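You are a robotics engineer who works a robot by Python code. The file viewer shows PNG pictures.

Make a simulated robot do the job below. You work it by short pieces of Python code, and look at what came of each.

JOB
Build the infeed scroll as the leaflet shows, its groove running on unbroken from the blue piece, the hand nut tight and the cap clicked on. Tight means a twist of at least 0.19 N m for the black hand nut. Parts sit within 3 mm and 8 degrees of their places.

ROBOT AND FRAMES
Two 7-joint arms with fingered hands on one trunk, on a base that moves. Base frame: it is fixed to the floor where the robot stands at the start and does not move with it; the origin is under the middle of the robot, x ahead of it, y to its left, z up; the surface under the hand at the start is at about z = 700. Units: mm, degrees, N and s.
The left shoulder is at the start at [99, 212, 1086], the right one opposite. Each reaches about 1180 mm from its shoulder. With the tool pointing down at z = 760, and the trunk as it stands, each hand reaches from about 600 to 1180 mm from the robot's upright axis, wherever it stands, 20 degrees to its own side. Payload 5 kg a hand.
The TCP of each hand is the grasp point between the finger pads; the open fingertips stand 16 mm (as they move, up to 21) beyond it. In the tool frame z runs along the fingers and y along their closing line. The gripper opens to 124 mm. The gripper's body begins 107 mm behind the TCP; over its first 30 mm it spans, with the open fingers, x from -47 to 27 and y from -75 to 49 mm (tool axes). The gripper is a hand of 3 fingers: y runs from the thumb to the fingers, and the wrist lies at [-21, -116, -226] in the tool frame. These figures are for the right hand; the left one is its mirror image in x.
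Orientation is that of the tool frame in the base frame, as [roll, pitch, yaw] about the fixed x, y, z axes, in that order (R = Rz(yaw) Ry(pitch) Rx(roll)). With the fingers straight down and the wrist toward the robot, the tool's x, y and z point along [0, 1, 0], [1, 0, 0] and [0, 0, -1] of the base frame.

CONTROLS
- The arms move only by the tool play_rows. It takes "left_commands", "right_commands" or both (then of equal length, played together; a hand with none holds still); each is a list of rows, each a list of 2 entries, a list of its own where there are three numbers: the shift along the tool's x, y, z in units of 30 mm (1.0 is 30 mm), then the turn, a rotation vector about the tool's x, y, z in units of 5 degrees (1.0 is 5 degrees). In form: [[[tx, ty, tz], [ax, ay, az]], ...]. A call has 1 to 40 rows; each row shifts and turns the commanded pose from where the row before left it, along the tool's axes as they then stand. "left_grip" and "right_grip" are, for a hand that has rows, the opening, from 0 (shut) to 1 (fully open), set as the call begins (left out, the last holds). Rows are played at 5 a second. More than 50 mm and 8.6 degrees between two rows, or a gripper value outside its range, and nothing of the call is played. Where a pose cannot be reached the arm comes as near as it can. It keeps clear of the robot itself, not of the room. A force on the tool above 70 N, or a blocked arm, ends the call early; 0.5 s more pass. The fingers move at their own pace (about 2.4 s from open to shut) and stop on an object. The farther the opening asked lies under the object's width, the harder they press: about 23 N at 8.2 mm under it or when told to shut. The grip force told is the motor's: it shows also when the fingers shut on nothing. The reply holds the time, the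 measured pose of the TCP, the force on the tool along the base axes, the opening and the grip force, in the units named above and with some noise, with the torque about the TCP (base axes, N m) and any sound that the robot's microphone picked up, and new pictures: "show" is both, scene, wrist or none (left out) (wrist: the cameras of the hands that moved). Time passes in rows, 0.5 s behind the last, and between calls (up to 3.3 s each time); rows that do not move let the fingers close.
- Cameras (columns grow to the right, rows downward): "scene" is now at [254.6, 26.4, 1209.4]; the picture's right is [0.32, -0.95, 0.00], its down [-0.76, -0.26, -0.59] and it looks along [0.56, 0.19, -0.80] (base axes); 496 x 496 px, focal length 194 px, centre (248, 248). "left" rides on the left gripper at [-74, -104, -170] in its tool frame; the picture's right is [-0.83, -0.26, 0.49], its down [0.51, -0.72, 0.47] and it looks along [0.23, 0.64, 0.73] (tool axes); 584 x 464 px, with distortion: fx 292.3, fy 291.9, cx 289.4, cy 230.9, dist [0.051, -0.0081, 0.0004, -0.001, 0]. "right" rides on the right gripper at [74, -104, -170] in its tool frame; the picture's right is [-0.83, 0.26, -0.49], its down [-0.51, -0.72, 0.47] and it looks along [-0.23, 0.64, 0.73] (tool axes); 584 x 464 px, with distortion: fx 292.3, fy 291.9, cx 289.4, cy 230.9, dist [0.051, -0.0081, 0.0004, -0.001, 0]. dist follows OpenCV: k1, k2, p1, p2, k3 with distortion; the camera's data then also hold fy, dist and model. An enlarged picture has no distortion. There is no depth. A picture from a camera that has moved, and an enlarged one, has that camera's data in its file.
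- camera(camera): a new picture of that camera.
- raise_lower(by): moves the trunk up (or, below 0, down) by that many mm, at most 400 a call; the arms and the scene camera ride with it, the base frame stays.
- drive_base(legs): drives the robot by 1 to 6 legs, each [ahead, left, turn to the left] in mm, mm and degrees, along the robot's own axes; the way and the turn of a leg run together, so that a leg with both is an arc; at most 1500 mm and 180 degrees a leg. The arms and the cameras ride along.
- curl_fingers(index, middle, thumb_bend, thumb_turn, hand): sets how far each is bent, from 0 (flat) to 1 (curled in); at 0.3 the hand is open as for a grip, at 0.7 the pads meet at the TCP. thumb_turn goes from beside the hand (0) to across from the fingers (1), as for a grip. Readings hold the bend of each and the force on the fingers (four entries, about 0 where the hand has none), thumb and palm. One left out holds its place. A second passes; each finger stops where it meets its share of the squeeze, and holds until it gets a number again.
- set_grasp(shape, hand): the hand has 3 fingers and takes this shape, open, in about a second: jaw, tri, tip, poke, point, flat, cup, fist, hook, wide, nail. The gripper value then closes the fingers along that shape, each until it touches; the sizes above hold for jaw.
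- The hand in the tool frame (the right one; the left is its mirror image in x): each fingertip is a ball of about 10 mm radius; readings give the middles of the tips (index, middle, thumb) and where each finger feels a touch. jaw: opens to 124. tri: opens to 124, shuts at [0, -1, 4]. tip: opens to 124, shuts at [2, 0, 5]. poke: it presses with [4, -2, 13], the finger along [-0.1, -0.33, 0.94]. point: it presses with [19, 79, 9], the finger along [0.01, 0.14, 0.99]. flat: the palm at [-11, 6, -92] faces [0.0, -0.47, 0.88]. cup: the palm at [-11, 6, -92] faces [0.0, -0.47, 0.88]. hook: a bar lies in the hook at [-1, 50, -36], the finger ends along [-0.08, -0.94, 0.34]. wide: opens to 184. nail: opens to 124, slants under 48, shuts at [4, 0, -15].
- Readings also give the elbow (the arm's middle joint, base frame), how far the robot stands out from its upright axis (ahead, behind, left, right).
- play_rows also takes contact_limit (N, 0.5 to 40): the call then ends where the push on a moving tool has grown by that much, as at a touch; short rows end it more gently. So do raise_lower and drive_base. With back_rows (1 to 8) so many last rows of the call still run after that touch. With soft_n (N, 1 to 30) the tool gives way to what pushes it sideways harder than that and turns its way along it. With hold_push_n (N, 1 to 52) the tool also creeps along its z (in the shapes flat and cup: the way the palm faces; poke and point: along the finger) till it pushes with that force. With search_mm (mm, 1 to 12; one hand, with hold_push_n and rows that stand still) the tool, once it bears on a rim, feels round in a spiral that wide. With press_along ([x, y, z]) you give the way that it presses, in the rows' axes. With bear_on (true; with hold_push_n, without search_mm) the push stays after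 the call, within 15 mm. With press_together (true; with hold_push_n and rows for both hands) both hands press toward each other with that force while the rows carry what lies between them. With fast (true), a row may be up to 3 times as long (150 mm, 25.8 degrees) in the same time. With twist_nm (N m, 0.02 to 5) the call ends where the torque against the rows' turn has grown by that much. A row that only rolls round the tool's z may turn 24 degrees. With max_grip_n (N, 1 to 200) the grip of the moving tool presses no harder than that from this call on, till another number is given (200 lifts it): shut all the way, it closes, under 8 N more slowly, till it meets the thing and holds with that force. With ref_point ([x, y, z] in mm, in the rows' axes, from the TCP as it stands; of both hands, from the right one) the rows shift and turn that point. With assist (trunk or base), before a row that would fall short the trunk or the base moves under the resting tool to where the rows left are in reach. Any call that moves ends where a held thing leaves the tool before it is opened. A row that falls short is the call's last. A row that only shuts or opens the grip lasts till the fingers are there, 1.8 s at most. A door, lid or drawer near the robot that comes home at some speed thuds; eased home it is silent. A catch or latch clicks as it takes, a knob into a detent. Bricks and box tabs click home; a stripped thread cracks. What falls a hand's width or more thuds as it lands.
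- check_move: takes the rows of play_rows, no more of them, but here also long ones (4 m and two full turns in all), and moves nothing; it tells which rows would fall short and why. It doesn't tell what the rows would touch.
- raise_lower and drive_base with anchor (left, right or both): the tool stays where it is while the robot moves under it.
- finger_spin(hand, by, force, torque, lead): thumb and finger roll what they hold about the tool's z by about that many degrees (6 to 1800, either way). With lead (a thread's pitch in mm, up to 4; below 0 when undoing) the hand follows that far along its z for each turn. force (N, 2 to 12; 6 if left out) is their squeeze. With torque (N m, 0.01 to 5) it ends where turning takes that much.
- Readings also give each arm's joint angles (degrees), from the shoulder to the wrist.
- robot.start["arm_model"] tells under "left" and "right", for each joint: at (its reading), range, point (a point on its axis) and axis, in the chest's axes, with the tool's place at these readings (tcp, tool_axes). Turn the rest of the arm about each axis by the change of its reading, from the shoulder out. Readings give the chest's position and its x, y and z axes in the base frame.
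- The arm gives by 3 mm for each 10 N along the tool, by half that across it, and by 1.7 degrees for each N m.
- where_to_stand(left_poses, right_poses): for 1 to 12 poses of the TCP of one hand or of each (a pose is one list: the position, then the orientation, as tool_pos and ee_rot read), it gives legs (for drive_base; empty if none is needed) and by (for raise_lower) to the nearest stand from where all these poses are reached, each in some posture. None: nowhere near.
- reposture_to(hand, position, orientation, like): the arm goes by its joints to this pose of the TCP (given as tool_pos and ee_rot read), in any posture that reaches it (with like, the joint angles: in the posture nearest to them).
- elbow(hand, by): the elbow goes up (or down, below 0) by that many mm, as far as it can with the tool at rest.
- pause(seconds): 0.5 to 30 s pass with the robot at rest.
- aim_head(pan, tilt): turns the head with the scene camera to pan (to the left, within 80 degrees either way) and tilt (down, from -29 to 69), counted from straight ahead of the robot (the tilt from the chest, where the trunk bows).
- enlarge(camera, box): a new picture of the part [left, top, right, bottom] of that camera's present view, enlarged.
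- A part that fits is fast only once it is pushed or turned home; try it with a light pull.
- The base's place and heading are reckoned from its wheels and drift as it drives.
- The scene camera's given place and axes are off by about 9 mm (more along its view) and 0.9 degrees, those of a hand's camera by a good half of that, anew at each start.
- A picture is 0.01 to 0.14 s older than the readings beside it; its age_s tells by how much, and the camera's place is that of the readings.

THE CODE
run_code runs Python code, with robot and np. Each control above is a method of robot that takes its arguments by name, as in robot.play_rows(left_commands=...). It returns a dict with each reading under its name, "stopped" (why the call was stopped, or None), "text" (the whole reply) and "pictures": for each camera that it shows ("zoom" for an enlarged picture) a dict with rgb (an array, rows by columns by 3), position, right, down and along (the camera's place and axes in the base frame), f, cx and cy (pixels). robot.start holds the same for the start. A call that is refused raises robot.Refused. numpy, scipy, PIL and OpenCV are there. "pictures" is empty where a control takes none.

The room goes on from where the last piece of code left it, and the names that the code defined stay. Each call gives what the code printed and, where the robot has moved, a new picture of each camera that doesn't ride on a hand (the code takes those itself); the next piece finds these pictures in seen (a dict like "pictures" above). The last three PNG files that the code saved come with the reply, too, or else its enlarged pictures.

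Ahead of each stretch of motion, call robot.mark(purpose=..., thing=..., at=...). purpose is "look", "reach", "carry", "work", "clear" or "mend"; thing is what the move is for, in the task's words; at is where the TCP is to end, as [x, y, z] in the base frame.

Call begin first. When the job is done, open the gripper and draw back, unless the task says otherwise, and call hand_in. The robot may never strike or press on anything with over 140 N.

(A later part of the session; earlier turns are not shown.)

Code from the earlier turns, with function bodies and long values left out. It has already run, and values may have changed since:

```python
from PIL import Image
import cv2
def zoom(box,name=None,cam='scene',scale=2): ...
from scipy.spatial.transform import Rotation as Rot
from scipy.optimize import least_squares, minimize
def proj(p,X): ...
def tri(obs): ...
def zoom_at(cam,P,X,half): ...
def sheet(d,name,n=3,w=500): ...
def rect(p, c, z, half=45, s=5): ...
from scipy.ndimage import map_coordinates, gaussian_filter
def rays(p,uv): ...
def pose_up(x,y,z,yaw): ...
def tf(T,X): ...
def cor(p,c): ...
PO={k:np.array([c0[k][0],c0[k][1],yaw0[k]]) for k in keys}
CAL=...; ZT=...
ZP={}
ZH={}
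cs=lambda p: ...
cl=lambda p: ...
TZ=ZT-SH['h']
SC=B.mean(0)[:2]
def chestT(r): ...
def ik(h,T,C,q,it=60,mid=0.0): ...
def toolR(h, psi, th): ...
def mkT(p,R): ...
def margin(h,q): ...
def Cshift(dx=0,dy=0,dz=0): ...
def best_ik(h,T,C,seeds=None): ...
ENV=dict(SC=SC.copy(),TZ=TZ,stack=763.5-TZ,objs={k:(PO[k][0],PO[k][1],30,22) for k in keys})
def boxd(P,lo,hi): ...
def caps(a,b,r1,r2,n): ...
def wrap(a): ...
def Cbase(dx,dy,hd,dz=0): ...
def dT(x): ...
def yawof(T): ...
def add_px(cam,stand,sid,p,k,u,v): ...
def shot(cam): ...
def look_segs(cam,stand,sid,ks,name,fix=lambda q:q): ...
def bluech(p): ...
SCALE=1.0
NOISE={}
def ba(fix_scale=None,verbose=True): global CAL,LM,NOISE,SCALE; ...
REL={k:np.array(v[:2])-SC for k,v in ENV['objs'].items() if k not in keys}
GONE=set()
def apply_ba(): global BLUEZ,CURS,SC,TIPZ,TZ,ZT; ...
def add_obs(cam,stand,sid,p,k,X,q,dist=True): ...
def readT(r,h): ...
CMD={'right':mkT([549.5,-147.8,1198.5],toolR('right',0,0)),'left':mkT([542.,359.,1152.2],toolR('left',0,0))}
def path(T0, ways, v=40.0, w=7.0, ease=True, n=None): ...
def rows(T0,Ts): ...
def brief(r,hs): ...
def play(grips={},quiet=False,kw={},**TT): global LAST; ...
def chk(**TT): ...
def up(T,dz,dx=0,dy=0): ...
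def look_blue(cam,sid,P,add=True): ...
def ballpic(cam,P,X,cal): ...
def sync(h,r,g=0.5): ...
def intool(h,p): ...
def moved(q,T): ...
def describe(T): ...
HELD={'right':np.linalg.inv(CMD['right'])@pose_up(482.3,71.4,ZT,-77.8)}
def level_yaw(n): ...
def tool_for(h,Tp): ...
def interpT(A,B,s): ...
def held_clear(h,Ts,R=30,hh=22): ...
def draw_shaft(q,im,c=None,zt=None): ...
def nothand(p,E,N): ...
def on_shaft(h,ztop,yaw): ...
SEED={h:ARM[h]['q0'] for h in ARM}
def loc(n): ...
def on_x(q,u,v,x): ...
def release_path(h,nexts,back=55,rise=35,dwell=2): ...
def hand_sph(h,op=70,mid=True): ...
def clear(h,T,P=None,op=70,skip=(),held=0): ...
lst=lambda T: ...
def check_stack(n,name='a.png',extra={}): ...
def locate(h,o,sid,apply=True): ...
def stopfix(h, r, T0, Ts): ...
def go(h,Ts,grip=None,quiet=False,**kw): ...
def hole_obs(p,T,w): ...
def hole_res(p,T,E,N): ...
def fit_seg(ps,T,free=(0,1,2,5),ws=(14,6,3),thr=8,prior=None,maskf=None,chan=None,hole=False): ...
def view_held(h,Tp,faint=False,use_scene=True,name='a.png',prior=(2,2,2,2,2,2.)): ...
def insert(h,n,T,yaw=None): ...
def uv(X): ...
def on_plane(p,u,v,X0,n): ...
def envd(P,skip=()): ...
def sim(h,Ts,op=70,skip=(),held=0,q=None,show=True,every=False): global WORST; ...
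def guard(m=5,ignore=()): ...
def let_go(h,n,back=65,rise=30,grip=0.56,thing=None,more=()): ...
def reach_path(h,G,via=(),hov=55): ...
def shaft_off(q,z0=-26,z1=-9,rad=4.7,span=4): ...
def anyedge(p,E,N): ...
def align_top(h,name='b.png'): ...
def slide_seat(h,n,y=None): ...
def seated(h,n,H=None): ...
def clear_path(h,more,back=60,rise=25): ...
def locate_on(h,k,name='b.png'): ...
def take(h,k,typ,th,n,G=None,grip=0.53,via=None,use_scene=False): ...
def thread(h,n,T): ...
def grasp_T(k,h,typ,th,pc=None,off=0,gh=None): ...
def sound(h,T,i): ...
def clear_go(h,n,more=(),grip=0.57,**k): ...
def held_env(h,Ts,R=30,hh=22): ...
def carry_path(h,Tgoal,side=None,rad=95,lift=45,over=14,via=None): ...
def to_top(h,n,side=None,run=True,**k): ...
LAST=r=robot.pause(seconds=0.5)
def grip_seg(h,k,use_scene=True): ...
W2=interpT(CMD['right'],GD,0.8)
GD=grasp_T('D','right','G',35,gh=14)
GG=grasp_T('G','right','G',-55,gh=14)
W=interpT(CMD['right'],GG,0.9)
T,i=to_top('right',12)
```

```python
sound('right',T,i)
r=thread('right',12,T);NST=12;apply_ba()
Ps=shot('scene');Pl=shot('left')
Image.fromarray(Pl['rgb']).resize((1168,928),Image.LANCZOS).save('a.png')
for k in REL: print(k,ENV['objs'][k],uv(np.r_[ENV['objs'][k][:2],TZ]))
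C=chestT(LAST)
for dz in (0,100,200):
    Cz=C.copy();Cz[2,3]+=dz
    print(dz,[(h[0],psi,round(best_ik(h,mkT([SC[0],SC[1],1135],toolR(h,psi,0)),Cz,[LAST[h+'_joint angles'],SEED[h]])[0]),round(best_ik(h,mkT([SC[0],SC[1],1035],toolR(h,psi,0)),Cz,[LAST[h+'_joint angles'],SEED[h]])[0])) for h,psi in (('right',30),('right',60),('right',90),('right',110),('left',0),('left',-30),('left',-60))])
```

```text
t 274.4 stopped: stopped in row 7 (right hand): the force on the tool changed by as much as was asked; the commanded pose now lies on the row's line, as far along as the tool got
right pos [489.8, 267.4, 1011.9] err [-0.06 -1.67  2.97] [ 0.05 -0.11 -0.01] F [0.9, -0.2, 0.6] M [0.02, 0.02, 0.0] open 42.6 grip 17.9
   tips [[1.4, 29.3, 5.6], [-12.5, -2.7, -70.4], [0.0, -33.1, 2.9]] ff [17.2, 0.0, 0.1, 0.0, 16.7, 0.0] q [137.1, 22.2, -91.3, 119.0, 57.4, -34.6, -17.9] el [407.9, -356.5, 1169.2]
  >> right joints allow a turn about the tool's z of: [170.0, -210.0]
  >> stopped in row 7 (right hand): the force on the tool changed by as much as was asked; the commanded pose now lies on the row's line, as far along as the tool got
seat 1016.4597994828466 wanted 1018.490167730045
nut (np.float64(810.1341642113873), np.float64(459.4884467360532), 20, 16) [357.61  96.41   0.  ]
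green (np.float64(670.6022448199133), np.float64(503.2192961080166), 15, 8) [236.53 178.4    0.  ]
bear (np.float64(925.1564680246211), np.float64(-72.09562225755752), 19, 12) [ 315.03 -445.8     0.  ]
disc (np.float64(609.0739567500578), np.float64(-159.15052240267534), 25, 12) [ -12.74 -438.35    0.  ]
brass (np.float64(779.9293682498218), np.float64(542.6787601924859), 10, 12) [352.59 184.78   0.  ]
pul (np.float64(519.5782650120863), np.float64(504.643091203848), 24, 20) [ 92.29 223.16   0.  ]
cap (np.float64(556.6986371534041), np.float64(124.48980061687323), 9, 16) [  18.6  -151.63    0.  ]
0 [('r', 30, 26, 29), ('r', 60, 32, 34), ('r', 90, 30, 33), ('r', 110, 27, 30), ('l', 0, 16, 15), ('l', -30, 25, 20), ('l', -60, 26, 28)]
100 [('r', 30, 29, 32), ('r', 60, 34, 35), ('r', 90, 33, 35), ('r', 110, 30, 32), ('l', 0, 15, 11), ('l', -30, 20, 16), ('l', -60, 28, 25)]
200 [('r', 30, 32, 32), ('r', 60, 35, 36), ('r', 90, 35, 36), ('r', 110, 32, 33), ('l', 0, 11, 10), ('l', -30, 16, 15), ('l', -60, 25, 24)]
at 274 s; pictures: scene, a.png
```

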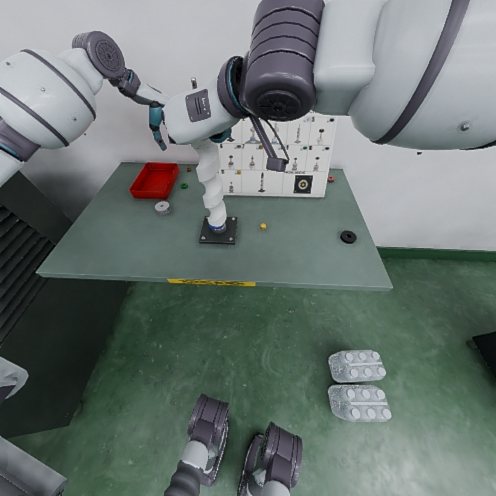

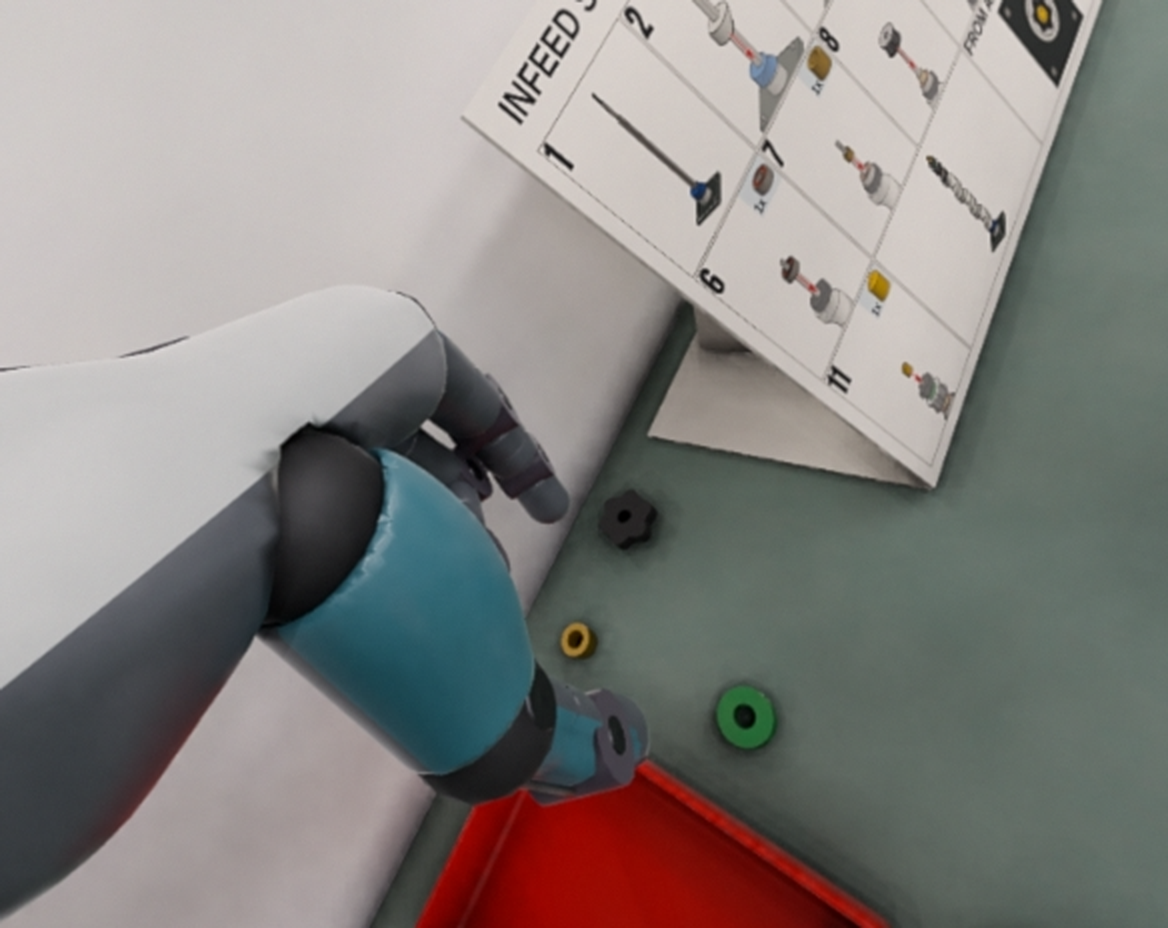

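```python
PM={'disc':dict(R=25.5,h=12,b=7.4,sq=True),'bear':dict(R=18.5,h=12,b=6.3),'brass':dict(R=10,h=12,b=6.3),'pul':dict(R=24.5,h=22,b=6.3,waist=2.),'green':dict(R=15,h=8,b=6.3),'nut':dict(R=18,h=12,b=5,star=2.),'cap':dict(R=9,h=14.5,b=0)}
def m_r(M,th,z):
    r=M['R']+0*th+0*z
    if 'star' in M: r=r+M['star']*np.cos(6*th)
    if 'waist' in M: r=r-M['waist']*((z<-1.8)&(z>-M['h']+1.8))
    return r
def m_zs(M): return np.unique(np.r_[np.linspace(-M['h'],0,25),-1.79,-M['h']+1.79])
def m_ring(M,z,n=120):
    th=np.linspace(0,2*np.pi,n,endpoint=False);r=m_r(M,th,np.full(n,z));return np.c_[r*np.cos(th),r*np.sin(th),np.full(n,z)]
def m_bore(M,n=40):
    th=(np.arange(n)+.5)*2*np.pi/n;r=M['b']/np.maximum(np.abs(np.cos(th)),np.abs(np.sin(th))) if M.get('sq') else np.full(n,M['b'])
    return np.c_[r*np.cos(th),r*np.sin(th),np.zeros(n)]
def curve_n(c):
    t=np.roll(c,-1,0)-np.roll(c,1,0);n=np.c_[t[:,1],-t[:,0]];n/=np.linalg.norm(n,axis=1)[:,None]+1e-9
    return n if np.mean(np.sum(n*(c-c.mean(0)),1))>0 else -n
def m_sil(p,T,M,step=4):
    m=np.zeros(p['rgb'].shape[:2],np.uint8)
    for z in m_zs(M): cv2.fillPoly(m,[np.round(proj(p,tf(T,m_ring(M,z)))*16).astype(np.int32)],255,shift=4)
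    c=max(cv2.findContours(m,cv2.RETR_EXTERNAL,cv2.CHAIN_APPROX_NONE)[0],key=len)[:,0].astype(float)
    t=np.roll(c,-4,0)-np.roll(c,4,0);n=np.c_[t[:,1],-t[:,0]];n/=np.linalg.norm(n,axis=1)[:,None]+1e-9
    if np.mean(np.sum(n*(c-c.mean(0)),1))<0: n=-n
    H,W=m.shape;ok=(c[:,0]>3)&(c[:,0]<W-4)&(c[:,1]>3)&(c[:,1]<H-4)
    return c[ok][::step],n[ok][::step]
def cedge(p,P,N,w,thr=3):
    if 'c3' not in p: p['c3']=gaussian_filter(np.sqrt(p['rgb'].astype(float)/255)*255,(.9,.9,0))
    s=np.arange(-w,w+.01,0.5);Q=P[:,None]+s[None,:,None]*N[:,None]
    v=np.stack([map_coordinates(p['c3'][...,c],[Q[...,1],Q[...,0]],order=1,mode='nearest') for c in range(3)],-1)
    d=np.linalg.norm(np.gradient(v,0.5,axis=1),axis=2);j=d.argmax(1);i=np.clip(j,1,len(s)-2);r=np.arange(len(P))
    a,b,c=d[r,i-1],d[r,i],d[r,i+1];off=np.clip(0.5*(a-c)/np.minimum(a-2*b+c,-1e-9),-1,1)
    return (P+(s[i]+off*.5)[:,None]*N)[(b>thr)&(i==j)]
def m_res(p,T,M,kind,E):
    if len(E)==0: return np.zeros(0)
    Ti=np.linalg.inv(T);o=tf(Ti,np.array(p['position']));d=rays(p,E)@Ti[:3,:3].T
    z=np.unique(np.r_[np.linspace(-M['h'],0,61),-1.79,-M['h']+1.79]) if kind=='sil' else np.zeros(1)
    t=(z[None]-o[2])/d[:,2:3];x=o[0]+t*d[:,0:1];y=o[1]+t*d[:,1:2];rr=np.hypot(x,y)
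    # scale to a distance across the ray
    def sc(j):
        r_=np.arange(len(E));n=np.c_[x[r_,j],y[r_,j]]/rr[r_,j][:,None];u=np.sum(n*d[:,:2],1)/np.maximum(np.abs(d[:,2]),.05);return 1/np.sqrt(1+u*u)
    if kind=='bore': e=(np.maximum(np.abs(x),np.abs(y)) if M.get('sq') else rr)-M['b']
    else: e=rr-m_r(M,np.arctan2(y,x),z[None]+0*x)
    j=e.argmin(1);return e[np.arange(len(E)),j]*sc(j)
def fit_part(ps,T,M,free=(0,1),dims=(),ws=(14,7,4,3),prior=None,kinds=('sil','rim','bore')):
    T=T.copy();M=dict(M);free=list(free);T00=T.copy()
    for w in ws:
        obs=[]
        for p in ps:
            for kind in kinds:
                if kind=='bore' and not M['b']: continue
                if kind=='sil': P,N=m_sil(p,T,M)
                else: P=proj(p,tf(T,m_ring(M,0,72) if kind=='rim' else m_bore(M)));N=curve_n(P)
                obs.append((p,kind,cedge(p,P,N,w if kind=='sil' else min(w,7))))
        sc=max(0.12,w*0.035)
        def un(x):
            d=np.zeros(6);d[free]=x[:len(free)];Mn=dict(M)
            for k,v in zip(dims,x[len(free):]): Mn[k]=M[k]+v
            return T@dT(d),Mn
        def f(x):
            Tn,Mn=un(x);r=np.concatenate([m_res(p,Tn,Mn,k,E) for p,k,E in obs])/sc;r=r/np.sqrt(1+r*r)**0.9
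            if prior is not None:
                D=np.linalg.inv(T00)@Tn;r=np.r_[r,np.r_[D[:3,3],np.degrees(Rot.from_matrix(D[:3,:3]).as_rotvec())]/np.array(prior)]
            return np.r_[r,x*1e-2]
        s=least_squares(f,np.zeros(len(free)+len(dims)),jac=lambda x:np.array([(f(x+e*.02)-f(x-e*.02))/.04 for e in np.eye(len(x))]).T,max_nfev=25)
        T,M=un(s.x)
    rs=[m_res(p,T,M,k,E) for p,k,E in obs]
    return T,M,dict(obs=obs,each=[(o[1],int((np.abs(x)<.2).sum()),len(x)) for o,x in zip(obs,rs)],n=int(sum((np.abs(x)<.2).sum() for x in rs)))
def draw_part(p,T,M,info=None):
    im=p['rgb'].copy()
    for c,col in ((m_ring(M,0),(255,0,0)),(m_ring(M,-M['h']),(255,0,255)),(m_bore(M),(0,255,255))):
        cv2.polylines(im,[np.round(proj(p,tf(T,c))*16).astype(np.int32)],True,col,1,cv2.LINE_AA,4)
    if info:
        for q,k,E in info['obs']:
            if q is p:
                for e in E: cv2.circle(im,(int(round(e[0])),int(round(e[1]))),1,(255,255,0),-1)
    return im
def zoom_part(cam,qf,X,size):
    P=shot(cam);q=qf(P);d=(X-q['position'])@q['along'];z=zoom_at(cam,q,X,max(12 if cam=='scene' else 24,size*P['f']/d));return None if z is None else qf(z)
PT={};ims={};ZPP={}
for k,M in PM.items():
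    x,y=ENV['objs'][k][:2];T0=pose_up(x,y,TZ+M['h'],{'disc':-3,'nut':0}.get(k,0));X=np.array([x,y,TZ+M['h']/2])
    q=zoom_part('scene',cs,X,M['R']*1.6);ZPP[k]=q
    if k in('nut','disc'): ims[k]=rect(q,(x,y),TZ+(16 if k=='nut' else 12),30,8);PT[k]=T0;continue
    if k=='cap': T,M2,i=fit_part([q],T0,M,dims=('R',),kinds=('sil',))
    else: T,M2,i=fit_part([q],T0,M,free=(0,1,2),dims=('R','h','b'),prior=(5,5,.01,1,1,1))
    print(k,T[:3,3]-T0[:3,3],{a:round(float(b),2) for a,b in M2.items()},i['each']);ims[k]=draw_part(q,T,M2,i);PT[k]=T
sheet(ims,'a.png',4,420)
```

```text
bear [-0.6  -1.33 -0.  ] {'R': 18.53, 'h': 11.92, 'b': 6.04} [('sil', 66, 69), ('rim', 53, 54), ('bore', 37, 40)]
brass [ 1.02 -1.13  0.  ] {'R': 10.5, 'h': 11.69, 'b': 5.99} [('sil', 42, 59), ('rim', 72, 72), ('bore', 39, 40)]
pul [-0.24 -2.18  0.  ] {'R': 24.98, 'h': 20.07, 'b': 6.13, 'waist': 2.0} [('sil', 149, 158), ('rim', 69, 70), ('bore', 39, 40)]
green [ 0.69 -0.82  0.  ] {'R': 14.95, 'h': 7.76, 'b': 6.01} [('sil', 70, 80), ('rim', 68, 72), ('bore', 36, 40)]
cap [ 0.38 -0.16  0.  ] {'R': 8.67, 'h': 14.5, 'b': 0.0} [('sil', 56, 68)]
at 274 s; pictures: a.png
```

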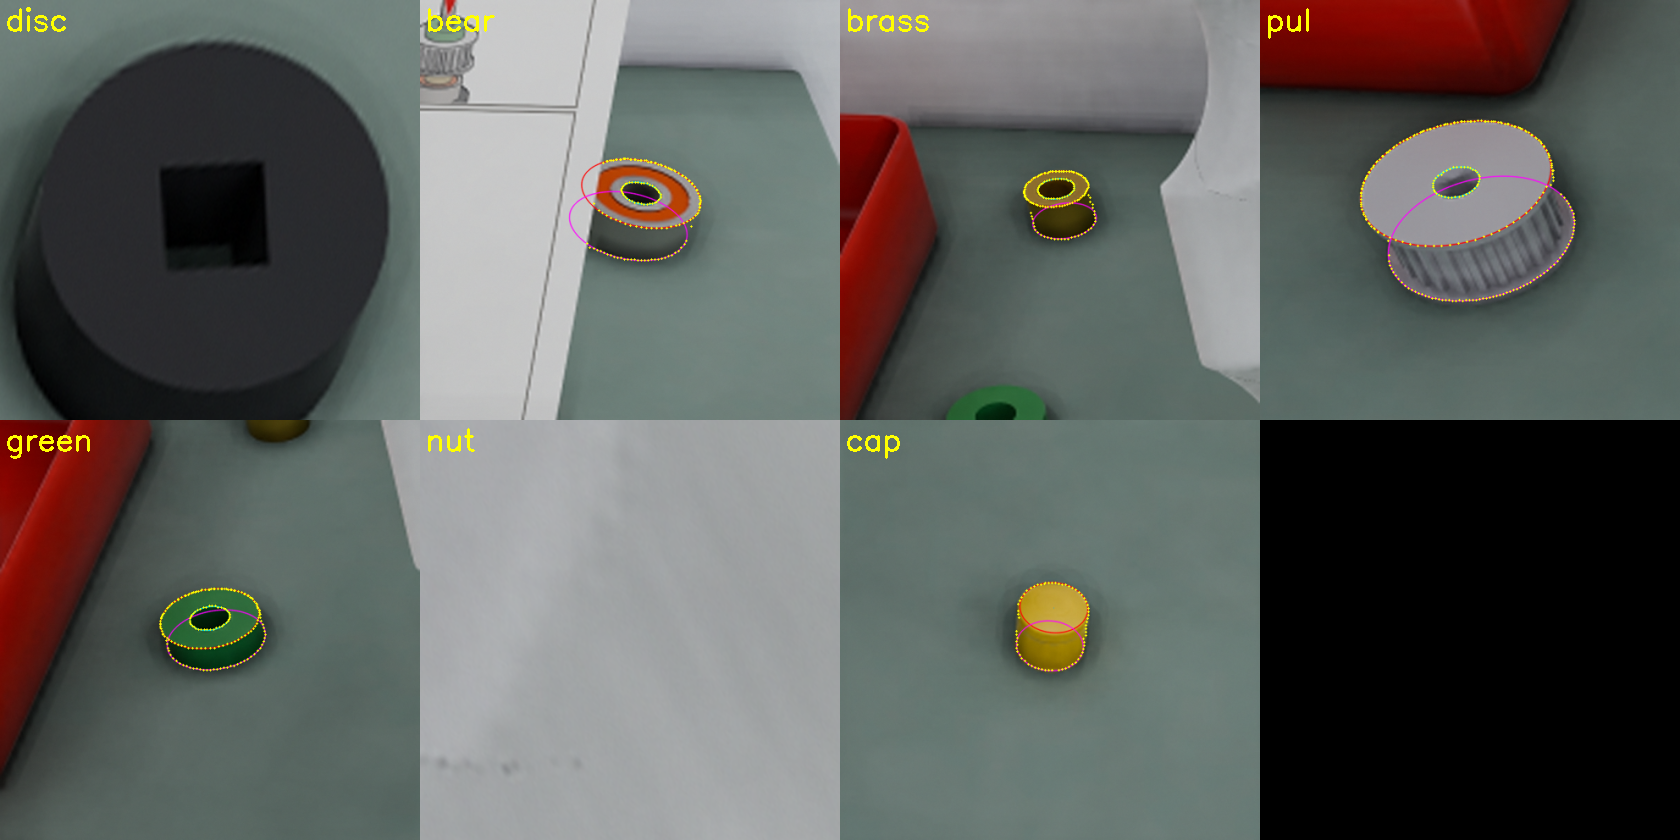

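```python
PM.update(disc=dict(R=25,h=12,b=7.4,sq=True),bear=dict(R=18.5,h=12,b=6.08),brass=dict(R=10.5,h=12,b=6.05),pul=dict(R=25,h=20,b=6.13,waist=2.),green=dict(R=15,h=8,b=6.05),cap=dict(R=8.6,h=14.5,b=0))
ims={}
for k in ('disc','bear','brass','pul','green'):
    T0=PT[k].copy();T0[2,3]=TZ+PM[k]['h']
    if k=='disc': T0=pose_up(T0[0,3]-.7,T0[1,3]-.7,T0[2,3],3)
    if k=='pul': T0[:2,3]+=[1.5,1.7]
    T,_,i=fit_part([ZPP[k]],T0,PM[k],free=(0,1,5) if k=='disc' else (0,1));PT[k]=T;print(k,T[:3,3],round(yawof(T),1),i['each'])
    ENV['objs'][k]=(T[0,3],T[1,3],PM[k]['R'],PM[k]['h']);REL[k]=(T[:2,3]-SC)/SCALE
ims['disc']=draw_part(ZPP['disc'],PT['disc'],PM['disc'])
B0=mkT([-.51,.17,0],np.eye(3))
qn=[moved(cs(ZP['nut']),B0),moved(cor(ZH['nut'],CAL['left']+NOISE['left0']),B0)]
X,e=tri([(qn[0],743-496,730-496),(qn[1],864-584,236)]);print(X,e,X[2]-TZ)
ql2=zoom_part('left',cl,X,32)
ims['n1']=rect(qn[1],X[:2],X[2],30,8);ims['n2']=ql2['rgb'];ims['n0']=qn[0]['rgb']
sheet(ims,'a.png',4,480)
zoom([295,125,345,175],'b.png')
```

```text
disc [ 608.13 -159.72  712.51] 2.4 [('sil', 116, 167), ('rim', 66, 69), ('bore', 28, 38)]
bear [924.59 -73.44 712.51] 0.0 [('sil', 67, 68), ('rim', 53, 54), ('bore', 37, 40)]
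brass [780.96 541.56 712.51] 0.0 [('sil', 33, 60), ('rim', 72, 72), ('bore', 39, 40)]
pul [521.02 504.39 720.51] 0.0 [('sil', 138, 158), ('rim', 64, 69), ('bore', 39, 39)]
green [671.3  502.38 708.51] 0.0 [('sil', 54, 80), ('rim', 71, 72), ('bore', 37, 40)]
[810.34 458.16 716.51] [np.float64(0.06741355366701564), np.float64(0.06741355366689444)] 15.996517005431656
at 274 s; pictures: a.png, b.png
```

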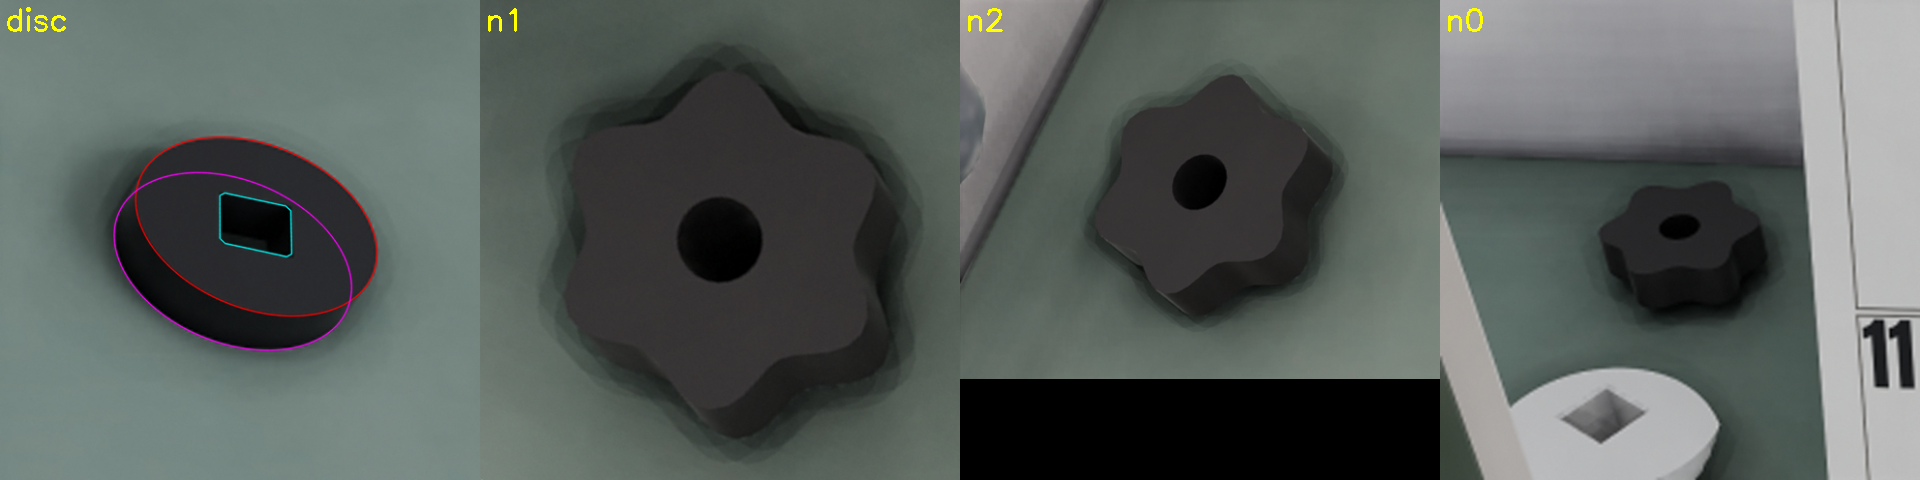

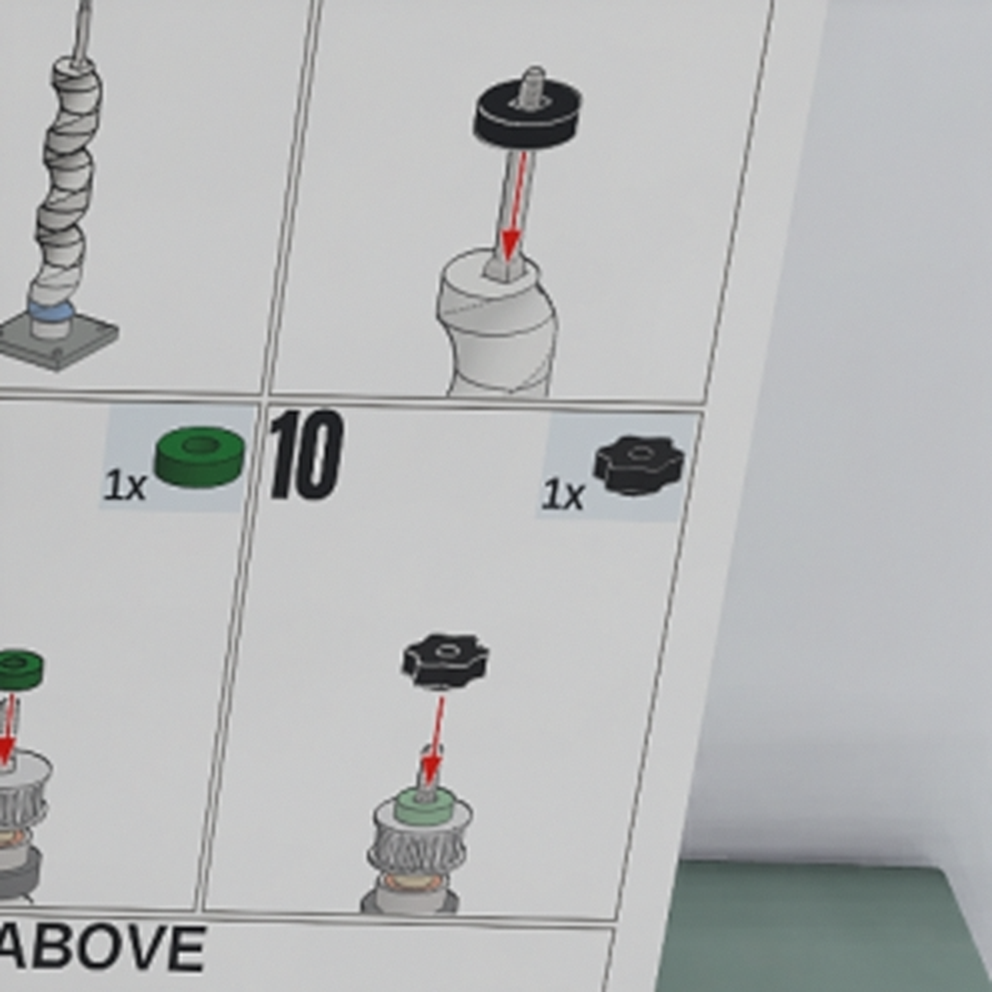

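```python
PM['nut']=dict(R=19,h=11,b=5.3,star=2.);PT['nut']=pose_up(810.3,458.2,TZ+16,-3);ENV['objs']['nut']=(810.3,458.2,21,16);REL['nut']=(PT['nut'][:2,3]-SC)/SCALE
W=CMD['right'].copy();W[:3,3]=[490,120,1010]
Gd=mkT(np.r_[PT['disc'][:2,3],TZ+15],toolR('right',96,0));W=interpT(W,mkT(W[:3,3],Gd[:3,:3]),0.12)
clear_go('right',12,[W],rise=10)
Ps=shot('scene');d={}
for n,z in enumerate((990,900,800)): d[n]=zoom_at('scene',cs(Ps),np.r_[SC,z],30)
sheet(d,'a.png',3,496)
C=chestT(LAST)
for psi in (6,50,96): print(psi,best_ik('right',mkT(Gd[:3,3],toolR('right',psi,0)),C,[LAST['right_joint angles']])[:2])
```

```text
right 9 rows; margin 16 q [129  40 -81 127  77 -41 -36] [(7, ('shaft', 'hand'), 0), (20, ('shaft', 'tip'), 2), (99, ('table', 'tip'), 0), (283, ('cap', 'tip'), 8), (283, ('plate', 'tip'), 0)]
every row is in reach
right fingertips at the last pose, as now bent (base frame): [[480.0, 147.0, 1005.0], [452.0, 97.0, 1064.0], [506.0, 91.0, 1006.0]]
t 277.8 stopped: None
right pos [490.8, 120.3, 1009.7] err [ 0.8  0.3 -0.3] [-0.24 -0.13  0.1 ] F [0.5, 0.1, 0.5] M [0.03, 0.01, -0.02] open 69.9 grip 0.1
   tips [[0.9, 44.9, 5.5], [-13.0, -3.2, -58.5], [0.1, -45.6, 4.2]] ff [0.0, 0.1, 0.0, 0.0, 0.1, 0.1] q [141.8, 40.2, -94.9, 126.7, 78.5, -31.2, -33.1] el [335.7, -493.8, 1184.4]
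  >> right joints allow a turn about the tool's z of: [170.0, -200.0]
6 (np.float64(28.843802732761986), array([100.93,  51.78, -77.19, 115.16,  40.99, -70.02,  61.46]))
50 (np.float64(37.66395860933393), array([105.69,  54.88, -80.98, 106.34,  75.67, -48.73,   1.38]))
96 (np.float64(47.17033895973688), array([104.95,  47.36, -76.12,  90.46, 107.6 , -67.83, -61.34]))
at 278 s; pictures: scene, a.png
```

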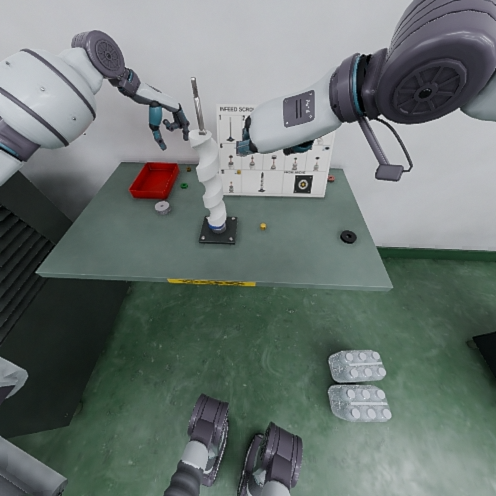

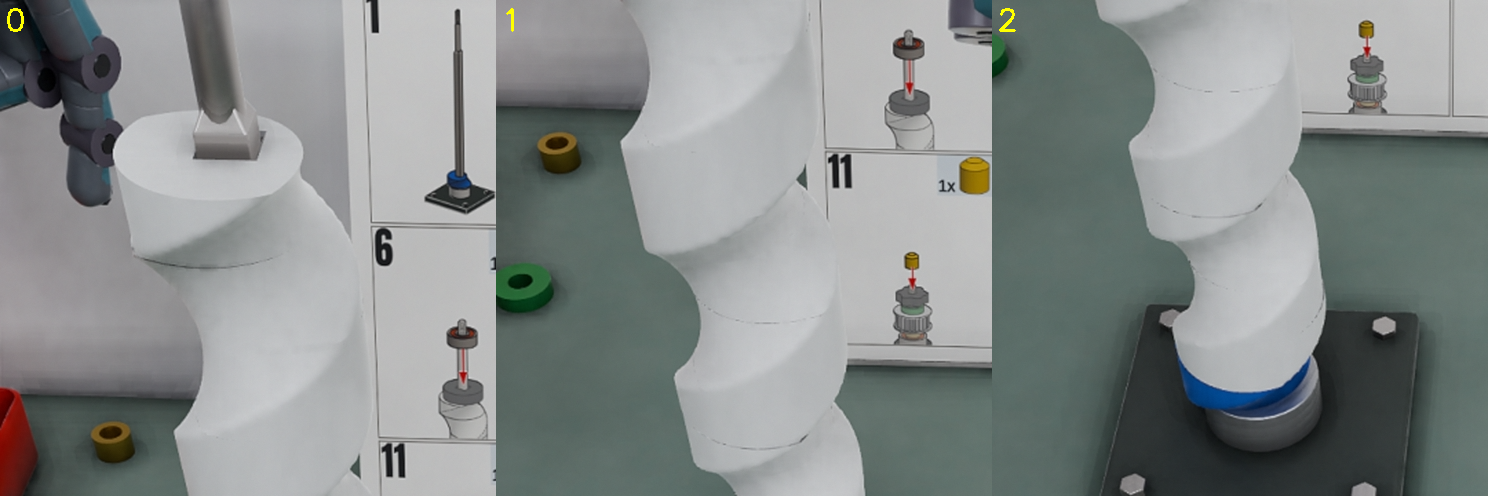

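```python
Gd=mkT(np.r_[PT['disc'][:2,3],TZ+15.3],toolR('right',90,0))
robot.mark(purpose='reach',thing='black disc',at=lst(Gd))
LAST=r=robot.set_grasp(shape='tri',hand='right');print(r['right_fingertips'],r['right_opening'])
_hand_tip=hand_sph;SHAPE={'left':'tip','right':'tri'}
def hand_sph(h,op=70,mid=True):
    if SHAPE[h]!='tri': return _hand_tip(h,op)
    y=op/2+9;e=np.clip((68-op)/26,0,1.8);a=5+5*e;b=5+11*e
    def cylx(x0,x1,yy,z,r): return np.array([[x0+r*.55,yy,z,r*1.05],[x1-r*.55,yy,z,r*1.05]])
    S=[caps([0,-y-1,4],[0,-y-a-2,-20],11.5,11,2),cylx(-13,13,-y-a-2,-20,11),caps([0,-y-a-2,-20],[3,-52,-55],12,17,3),caps([3,-52,-55],[3,-45,-100],19,22,3)]
    for x,xm in ((9,12),(-16,-20)): S+=[caps([x,y,5],[x,y+a,-11],9.7,9.7,2),cylx(x-11,x+11,y+a,-11,9),caps([x,y+a,-11],[x,y+b,-42],9.5,10,3),cylx(x-12,x+12,y+b,-42,10),caps([x,y+b,-42],[xm,32,-90],11,14,3)]
    S+=[caps([3,22,-110],[0,-60,-155],24,28,5),caps([-22,22,-110],[-22,-60,-155],22,28,5),caps([-21,-70,-165],[-21,-116,-226],42,52,3),caps([74,-104,-170],[20,-95,-185],22,20,3)]
    S=np.vstack(S)
    if h=='left': S[:,0]*=-1
    return S
Ts=path(CMD['right'],[up(Gd,85,-10,25),up(Gd,28)]);sim('right',Ts+[Gd],op=70,skip=('disc',));guard();assert chk(right=Ts+[Gd]).startswith('every')
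r=go('right',Ts,0.55);sync('right',r,0.3)
def view_part(h,k,Tp,free=range(6),prior=(2,2,2,1,1,2),scene=True,name='a.png',kinds=('sil','rim','bore')):
    M=PM[k];X=tf(Tp,np.array([0,0,-M['h']/2]));out={};ims={}
    for n,q in (('w',zoom_part(h,lambda p:moved(intool(h,p),CMD[h]),X,M['R']*1.45+4)),('s',zoom_part('scene',cs,X,M['R']*1.45+4) if scene else None)):
        if q is None: continue
        T,_,i=fit_part([q],Tp,M,free=free,prior=prior,kinds=kinds);out[n]=(T,i,q);ims[n]=draw_part(q,T,M,i)
        print(n,describe(T),'shift',T[:3,3]-Tp[:3,3],i['each'])
    sheet(ims,name,2,584);return out
o=view_part('right','disc',PT['disc'],free=(0,1,2,5))
Pr=shot('right');Image.fromarray(Pr['rgb']).resize((1168,928),Image.LANCZOS).save('b.png')
```

```text
[[10.6, 69.2, 3.9], [-13.0, 63.2, 5.7], [-0.4, -73.1, 1.7]] 115.3
right 13 rows; margin 18 q [109  49 -83  93 109 -61 -56] [(32, ('table', 'hand'), 12), (73, ('stack', 'tip'), 0), (93, ('shaft', 'tip'), 0), (99, ('table', 'tip'), 0), (152, ('leaf', 'tip'), 12)]
every row is in reach
right fingertips at the last pose, as now bent (base frame): [[596.0, -93.0, 710.0], [620.0, -90.0, 710.0], [608.0, -233.0, 713.0]]
t 282.2 stopped: None
right pos [608.7, -161.8, 741.9] err [ 0.57 -2.08 -1.91] [-0.2  0.  -0.2] F [-0.2, 0.7, 0.4] M [0.01, 0.03, -0.03] open 67.5 grip 0.1
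   tips [[12.1, 44.1, 5.5], [-13.2, 42.9, 5.4], [-0.3, -43.6, 3.7]] ff [0.0, 0.0, 0.0, 0.0, 0.0, 0.0] q [124.5, 49.4, -101.6, 93.5, 119.8, -53.9, -59.0] el [297.2, -552.2, 1068.5]
  >> right joints allow a turn about the tool's z of: [200.0, -140.0]
w pos [ 609.96 -161.14  713.08] tilt(x,y) [0. 0.] yaw 3.7 shift [ 1.83 -1.42  0.57] [('sil', 156, 160), ('rim', 56, 58), ('bore', 40, 40)]
s pos [ 610.29 -160.59  710.37] tilt(x,y) [0. 0.] yaw 3.4 shift [ 2.16 -0.86 -2.13] [('sil', 163, 168), ('rim', 64, 69), ('bore', 36, 40)]
at 282 s; pictures: scene, a.png, b.png
```

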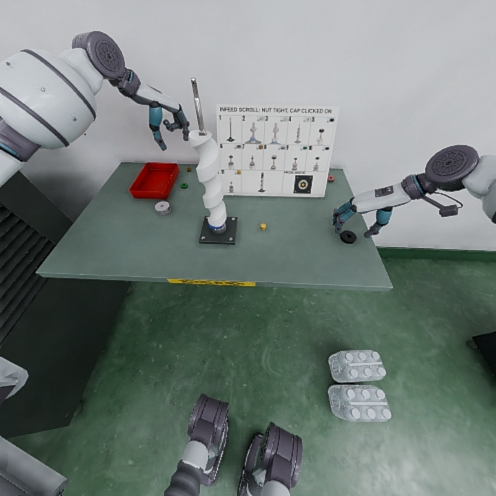

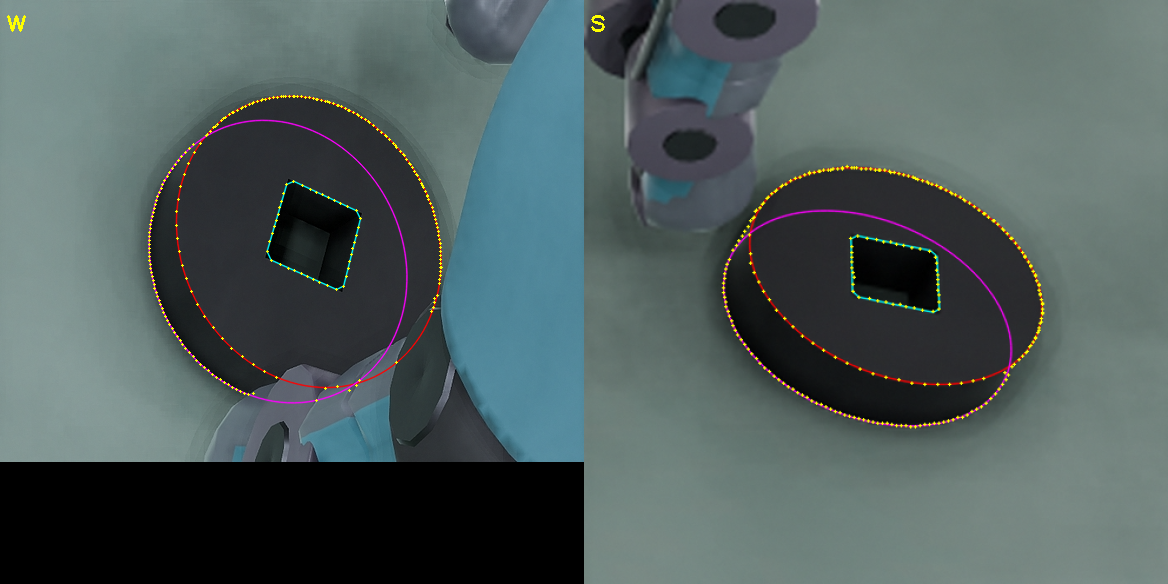

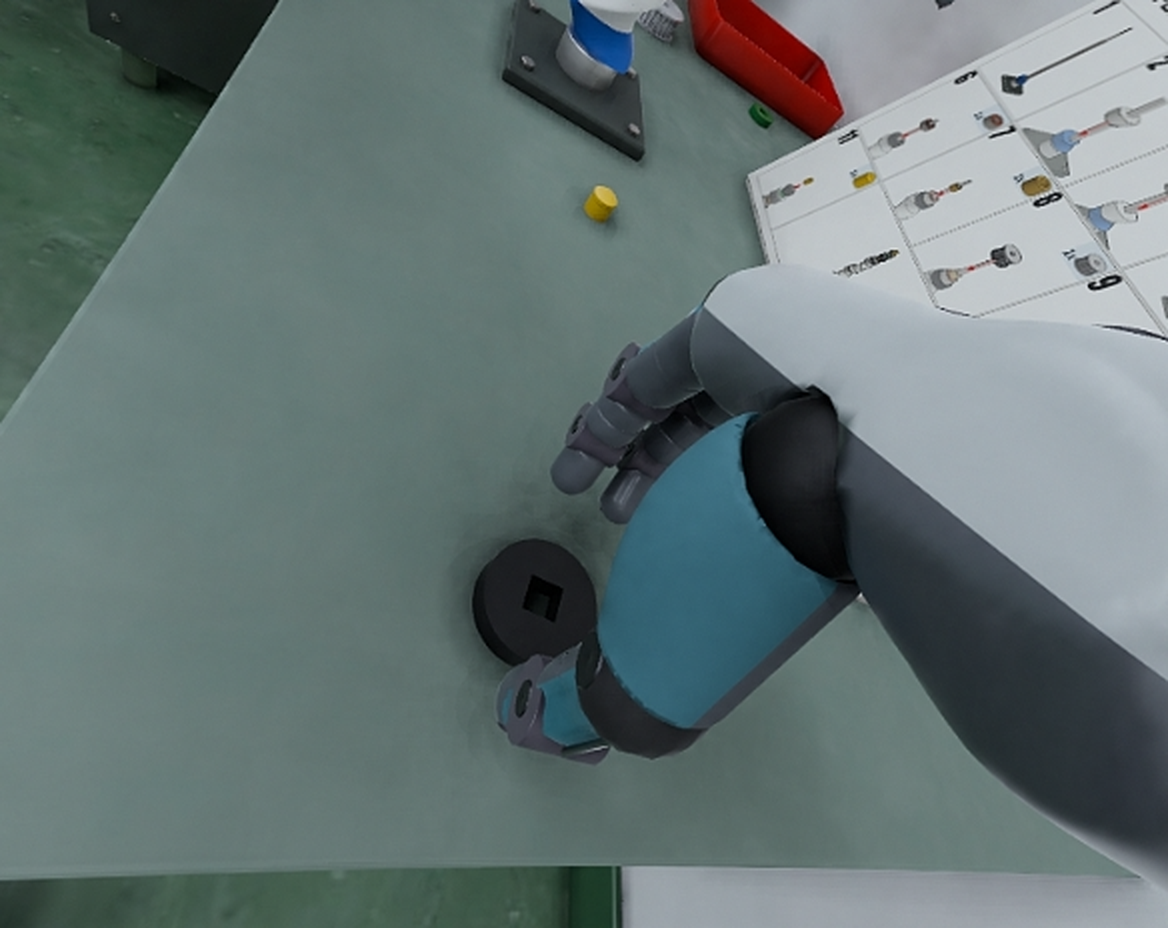

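```python
def touch_close(h,k,Tp,pc,grip,force,z_touch=15.,M=None):
    # Tp: pose of the part as the hand camera has it
    Rm=CMD[h][:3,:3];c=Tp[:3,3]-Rm@np.r_[pc,0];zt=Tp[2,3]-(16 if k=='nut' else PM[k]['h'])+z_touch
    Ts=[mkT([c[0],c[1],zt+dz],Rm) for dz in (14,2,-3.5)]
    r=go(h,Ts,contact_limit=2.5);print('touch at',CMD[h][2,3]-zt)
    r=go(h,[up(CMD[h],0.2)]*4,grip,max_grip_n=force)
    if r[h+'_grip_force']<force-2.5: r=robot.pause(seconds=0.6);print(r[h+'_grip_force'],r[h+'_opening'],r[h+'_force'],r[h+'_fingertips'])
    return r
Tp=o['w'][0].copy();Tp[2,3]-=0.3
r=touch_close('right','disc',Tp,[-0.4,0.5],0.25,12)
o=view_part('right','disc',Tp)
```

```text
t 284.2 stopped: stopped in row 3 (right hand): the force on the tool changed by as much as was asked; the commanded pose now lies on the row's line, as far along as the tool got
right pos [608.5, -162.3, 715.9] err [-1.06 -0.66  3.62] [-0.14 -0.1  -0.04] F [0.7, -0.6, 0.5] M [-0.01, -0.01, 0.01] open 68.2 grip 0.1
   tips [[12.1, 44.1, 5.5], [-11.2, 44.2, 5.0], [0.4, -44.7, 3.9]] ff [0.6, 0.0, 0.0, 0.0, 0.0, 0.0] q [122.0, 48.8, -101.7, 92.1, 119.3, -52.6, -60.7] el [299.0, -550.4, 1055.8]
  >> right joints allow a turn about the tool's z of: [200.0, -130.0]
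  >> stopped in row 3 (right hand): the force on the tool changed by as much as was asked; the commanded pose now lies on the row's line, as far along as the tool got
touch at 0.12010734949387825
t 285.9 stopped: None
right pos [608.8, -161.0, 716.6] err [-0.76  0.64  0.5 ] [-0.14 -0.1  -0.04] F [0.5, -0.5, -0.1] M [0.02, 0.0, 0.03] open 42.2 grip 11.6
   tips [[11.7, 28.9, 5.4], [-12.2, 30.5, 5.5], [0.4, -33.3, 2.8]] ff [6.7, 6.0, 0.0, 0.0, 11.8, 0.0] q [122.1, 48.8, -101.7, 92.2, 119.2, -52.6, -60.5] el [299.8, -547.9, 1055.9]
  >> right joints allow a turn about the tool's z of: [200.0, -130.0]
w pos [ 610.15 -163.63  712.23] tilt(x,y) [-0.25  0.04] yaw 4.3 shift [ 0.19 -2.49 -0.55] [('sil', 96, 112), ('rim', 31, 34), ('bore', 40, 40)]
s pos [ 610.47 -162.68  710.56] tilt(x,y) [-0.42  0.1 ] yaw 4.5 shift [ 0.52 -1.54 -2.22] [('sil', 132, 139), ('rim', 51, 58), ('bore', 37, 40)]
at 286 s; pictures: scene, a.png
```

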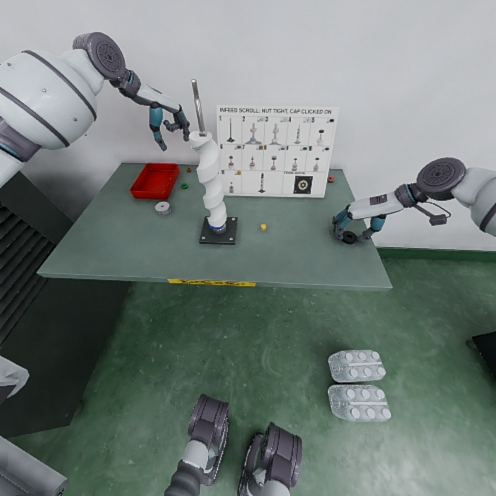

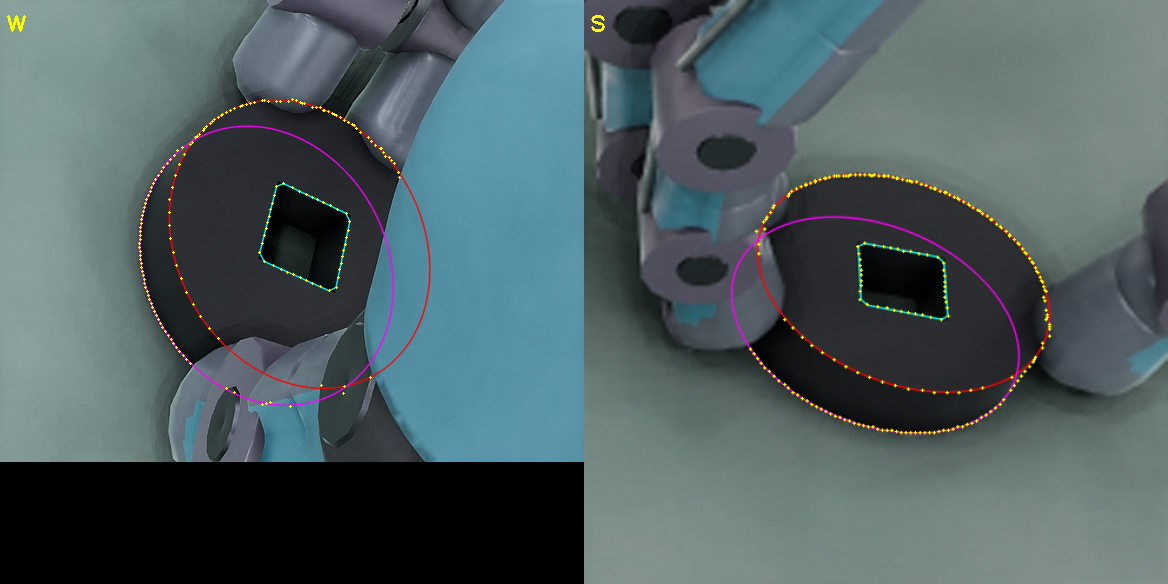

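```python
HELD['right']=np.linalg.inv(CMD['right'])@o['w'][0];GONE.add('disc')
STK=1017.0   # top of the stack
NAMES=dict(disc='black disc',bear='bearing',brass='brass spacer',pul='pulley',green='green washer',nut='black hand nut',cap='yellow cap')
def part_to_top(h,k,yaw,seat,hh=None,run=True,gap=8,op=None,**kw):
    hh=hh or PM[k]['h'];op=op or 2*PM[k]['R']-7
    Tg=on_shaft(h,TIPZ+gap+hh,yaw);Ts=carry_path(h,Tg,**kw);q=sim(h,Ts,op=op);he=held_env(h,Ts,PM[k]['R']+PM[k].get('star',0),hh)
    if run: guard(4);assert he[0][0]>=6
    dn=[on_shaft(h,z,yaw) for z in np.linspace(TIPZ,seat+hh,5)];sim(h,dn,op=op,skip=('stack',),q=q);t=chk(**{h:Ts+dn})
    if not run: return
    assert t.startswith('every row')
    robot.mark(purpose='carry',thing=NAMES[k],at=lst(dn[-1]))
    r=go(h,Ts);assert not r['stopped'];return r
r=part_to_top('right','disc',16.6,STK,rad=90)
Tp=CMD['right']@HELD['right']
o=view_part('right','disc',Tp,prior=(2,2,2,1.5,1.5,2))
qw=zoom_part('right',lambda p:moved(intool('right',p),CMD['right']),np.r_[SC,TIPZ-35],70)
qs=zoom_part('scene',cs,np.r_[SC,TIPZ],38)
sheet({'w':draw_shaft(qw,qw['rgb'].copy()),'s':draw_shaft(qs,qs['rgb'].copy())},'b.png',2,700)
```

```text
right 19 rows; margin 29 q [135   6 -68  82 110 -80 -21] [(18, ('shaft', 'tip'), 18), (51, ('table', 'hand'), 0), (75, ('shaft', 'hand'), 13), (94, ('stack', 'tip'), 13), (99, ('table', 'tip'), 2)]
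held part: [(16, 'shaft', 17), (100, 'stack', 18), (167, 'leaf', 0), (211, 'cap', 5)]
right 5 rows; margin 30 q [127   8 -70  88 103 -76 -21] [(8, ('shaft', 'tip'), 0), (99, ('table', 'tip'), 0), (298, ('leaf', 'tip'), 4)]
every row is in reach
right fingertips at the last pose, as now bent (base frame): [[475.0, 292.0, 1028.0], [499.0, 298.0, 1028.0], [500.0, 234.0, 1030.0]]
t 290.2 stopped: None
right pos [492.8, 266.2, 1133.4] err [-1.52  0.01 -0.72] [-0.16 -0.09  0.07] F [-0.2, 1.0, -0.2] M [-0.01, 0.0, 0.0] open 40.7 grip 12.7
   tips [[11.7, 28.9, 5.4], [-12.2, 30.5, 5.5], [1.3, -33.3, 4.4]] ff [5.9, 5.7, 0.1, 0.0, 10.7, 0.0] q [150.3, 9.1, -88.5, 81.9, 130.8, -65.9, -30.0] el [394.8, -254.9, 1282.6]
  >> right joints allow a turn about the tool's z of: [180.0, -80.0]
w pos [ 495.37  264.05 1130.04] tilt(x,y) [-0.14 -0.57] yaw 16.1 shift [ 0.06 -0.33 -0.2 ] [('sil', 95, 110), ('rim', 32, 36), ('bore', 40, 40)]
s pos [ 495.67  267.74 1129.52] tilt(x,y) [-0.17 -0.4 ] yaw 16.3 shift [ 0.36  3.36 -0.72] [('sil', 157, 166), ('rim', 46, 48), ('bore', 40, 40)]
at 290 s; pictures: scene, a.png, b.png
```

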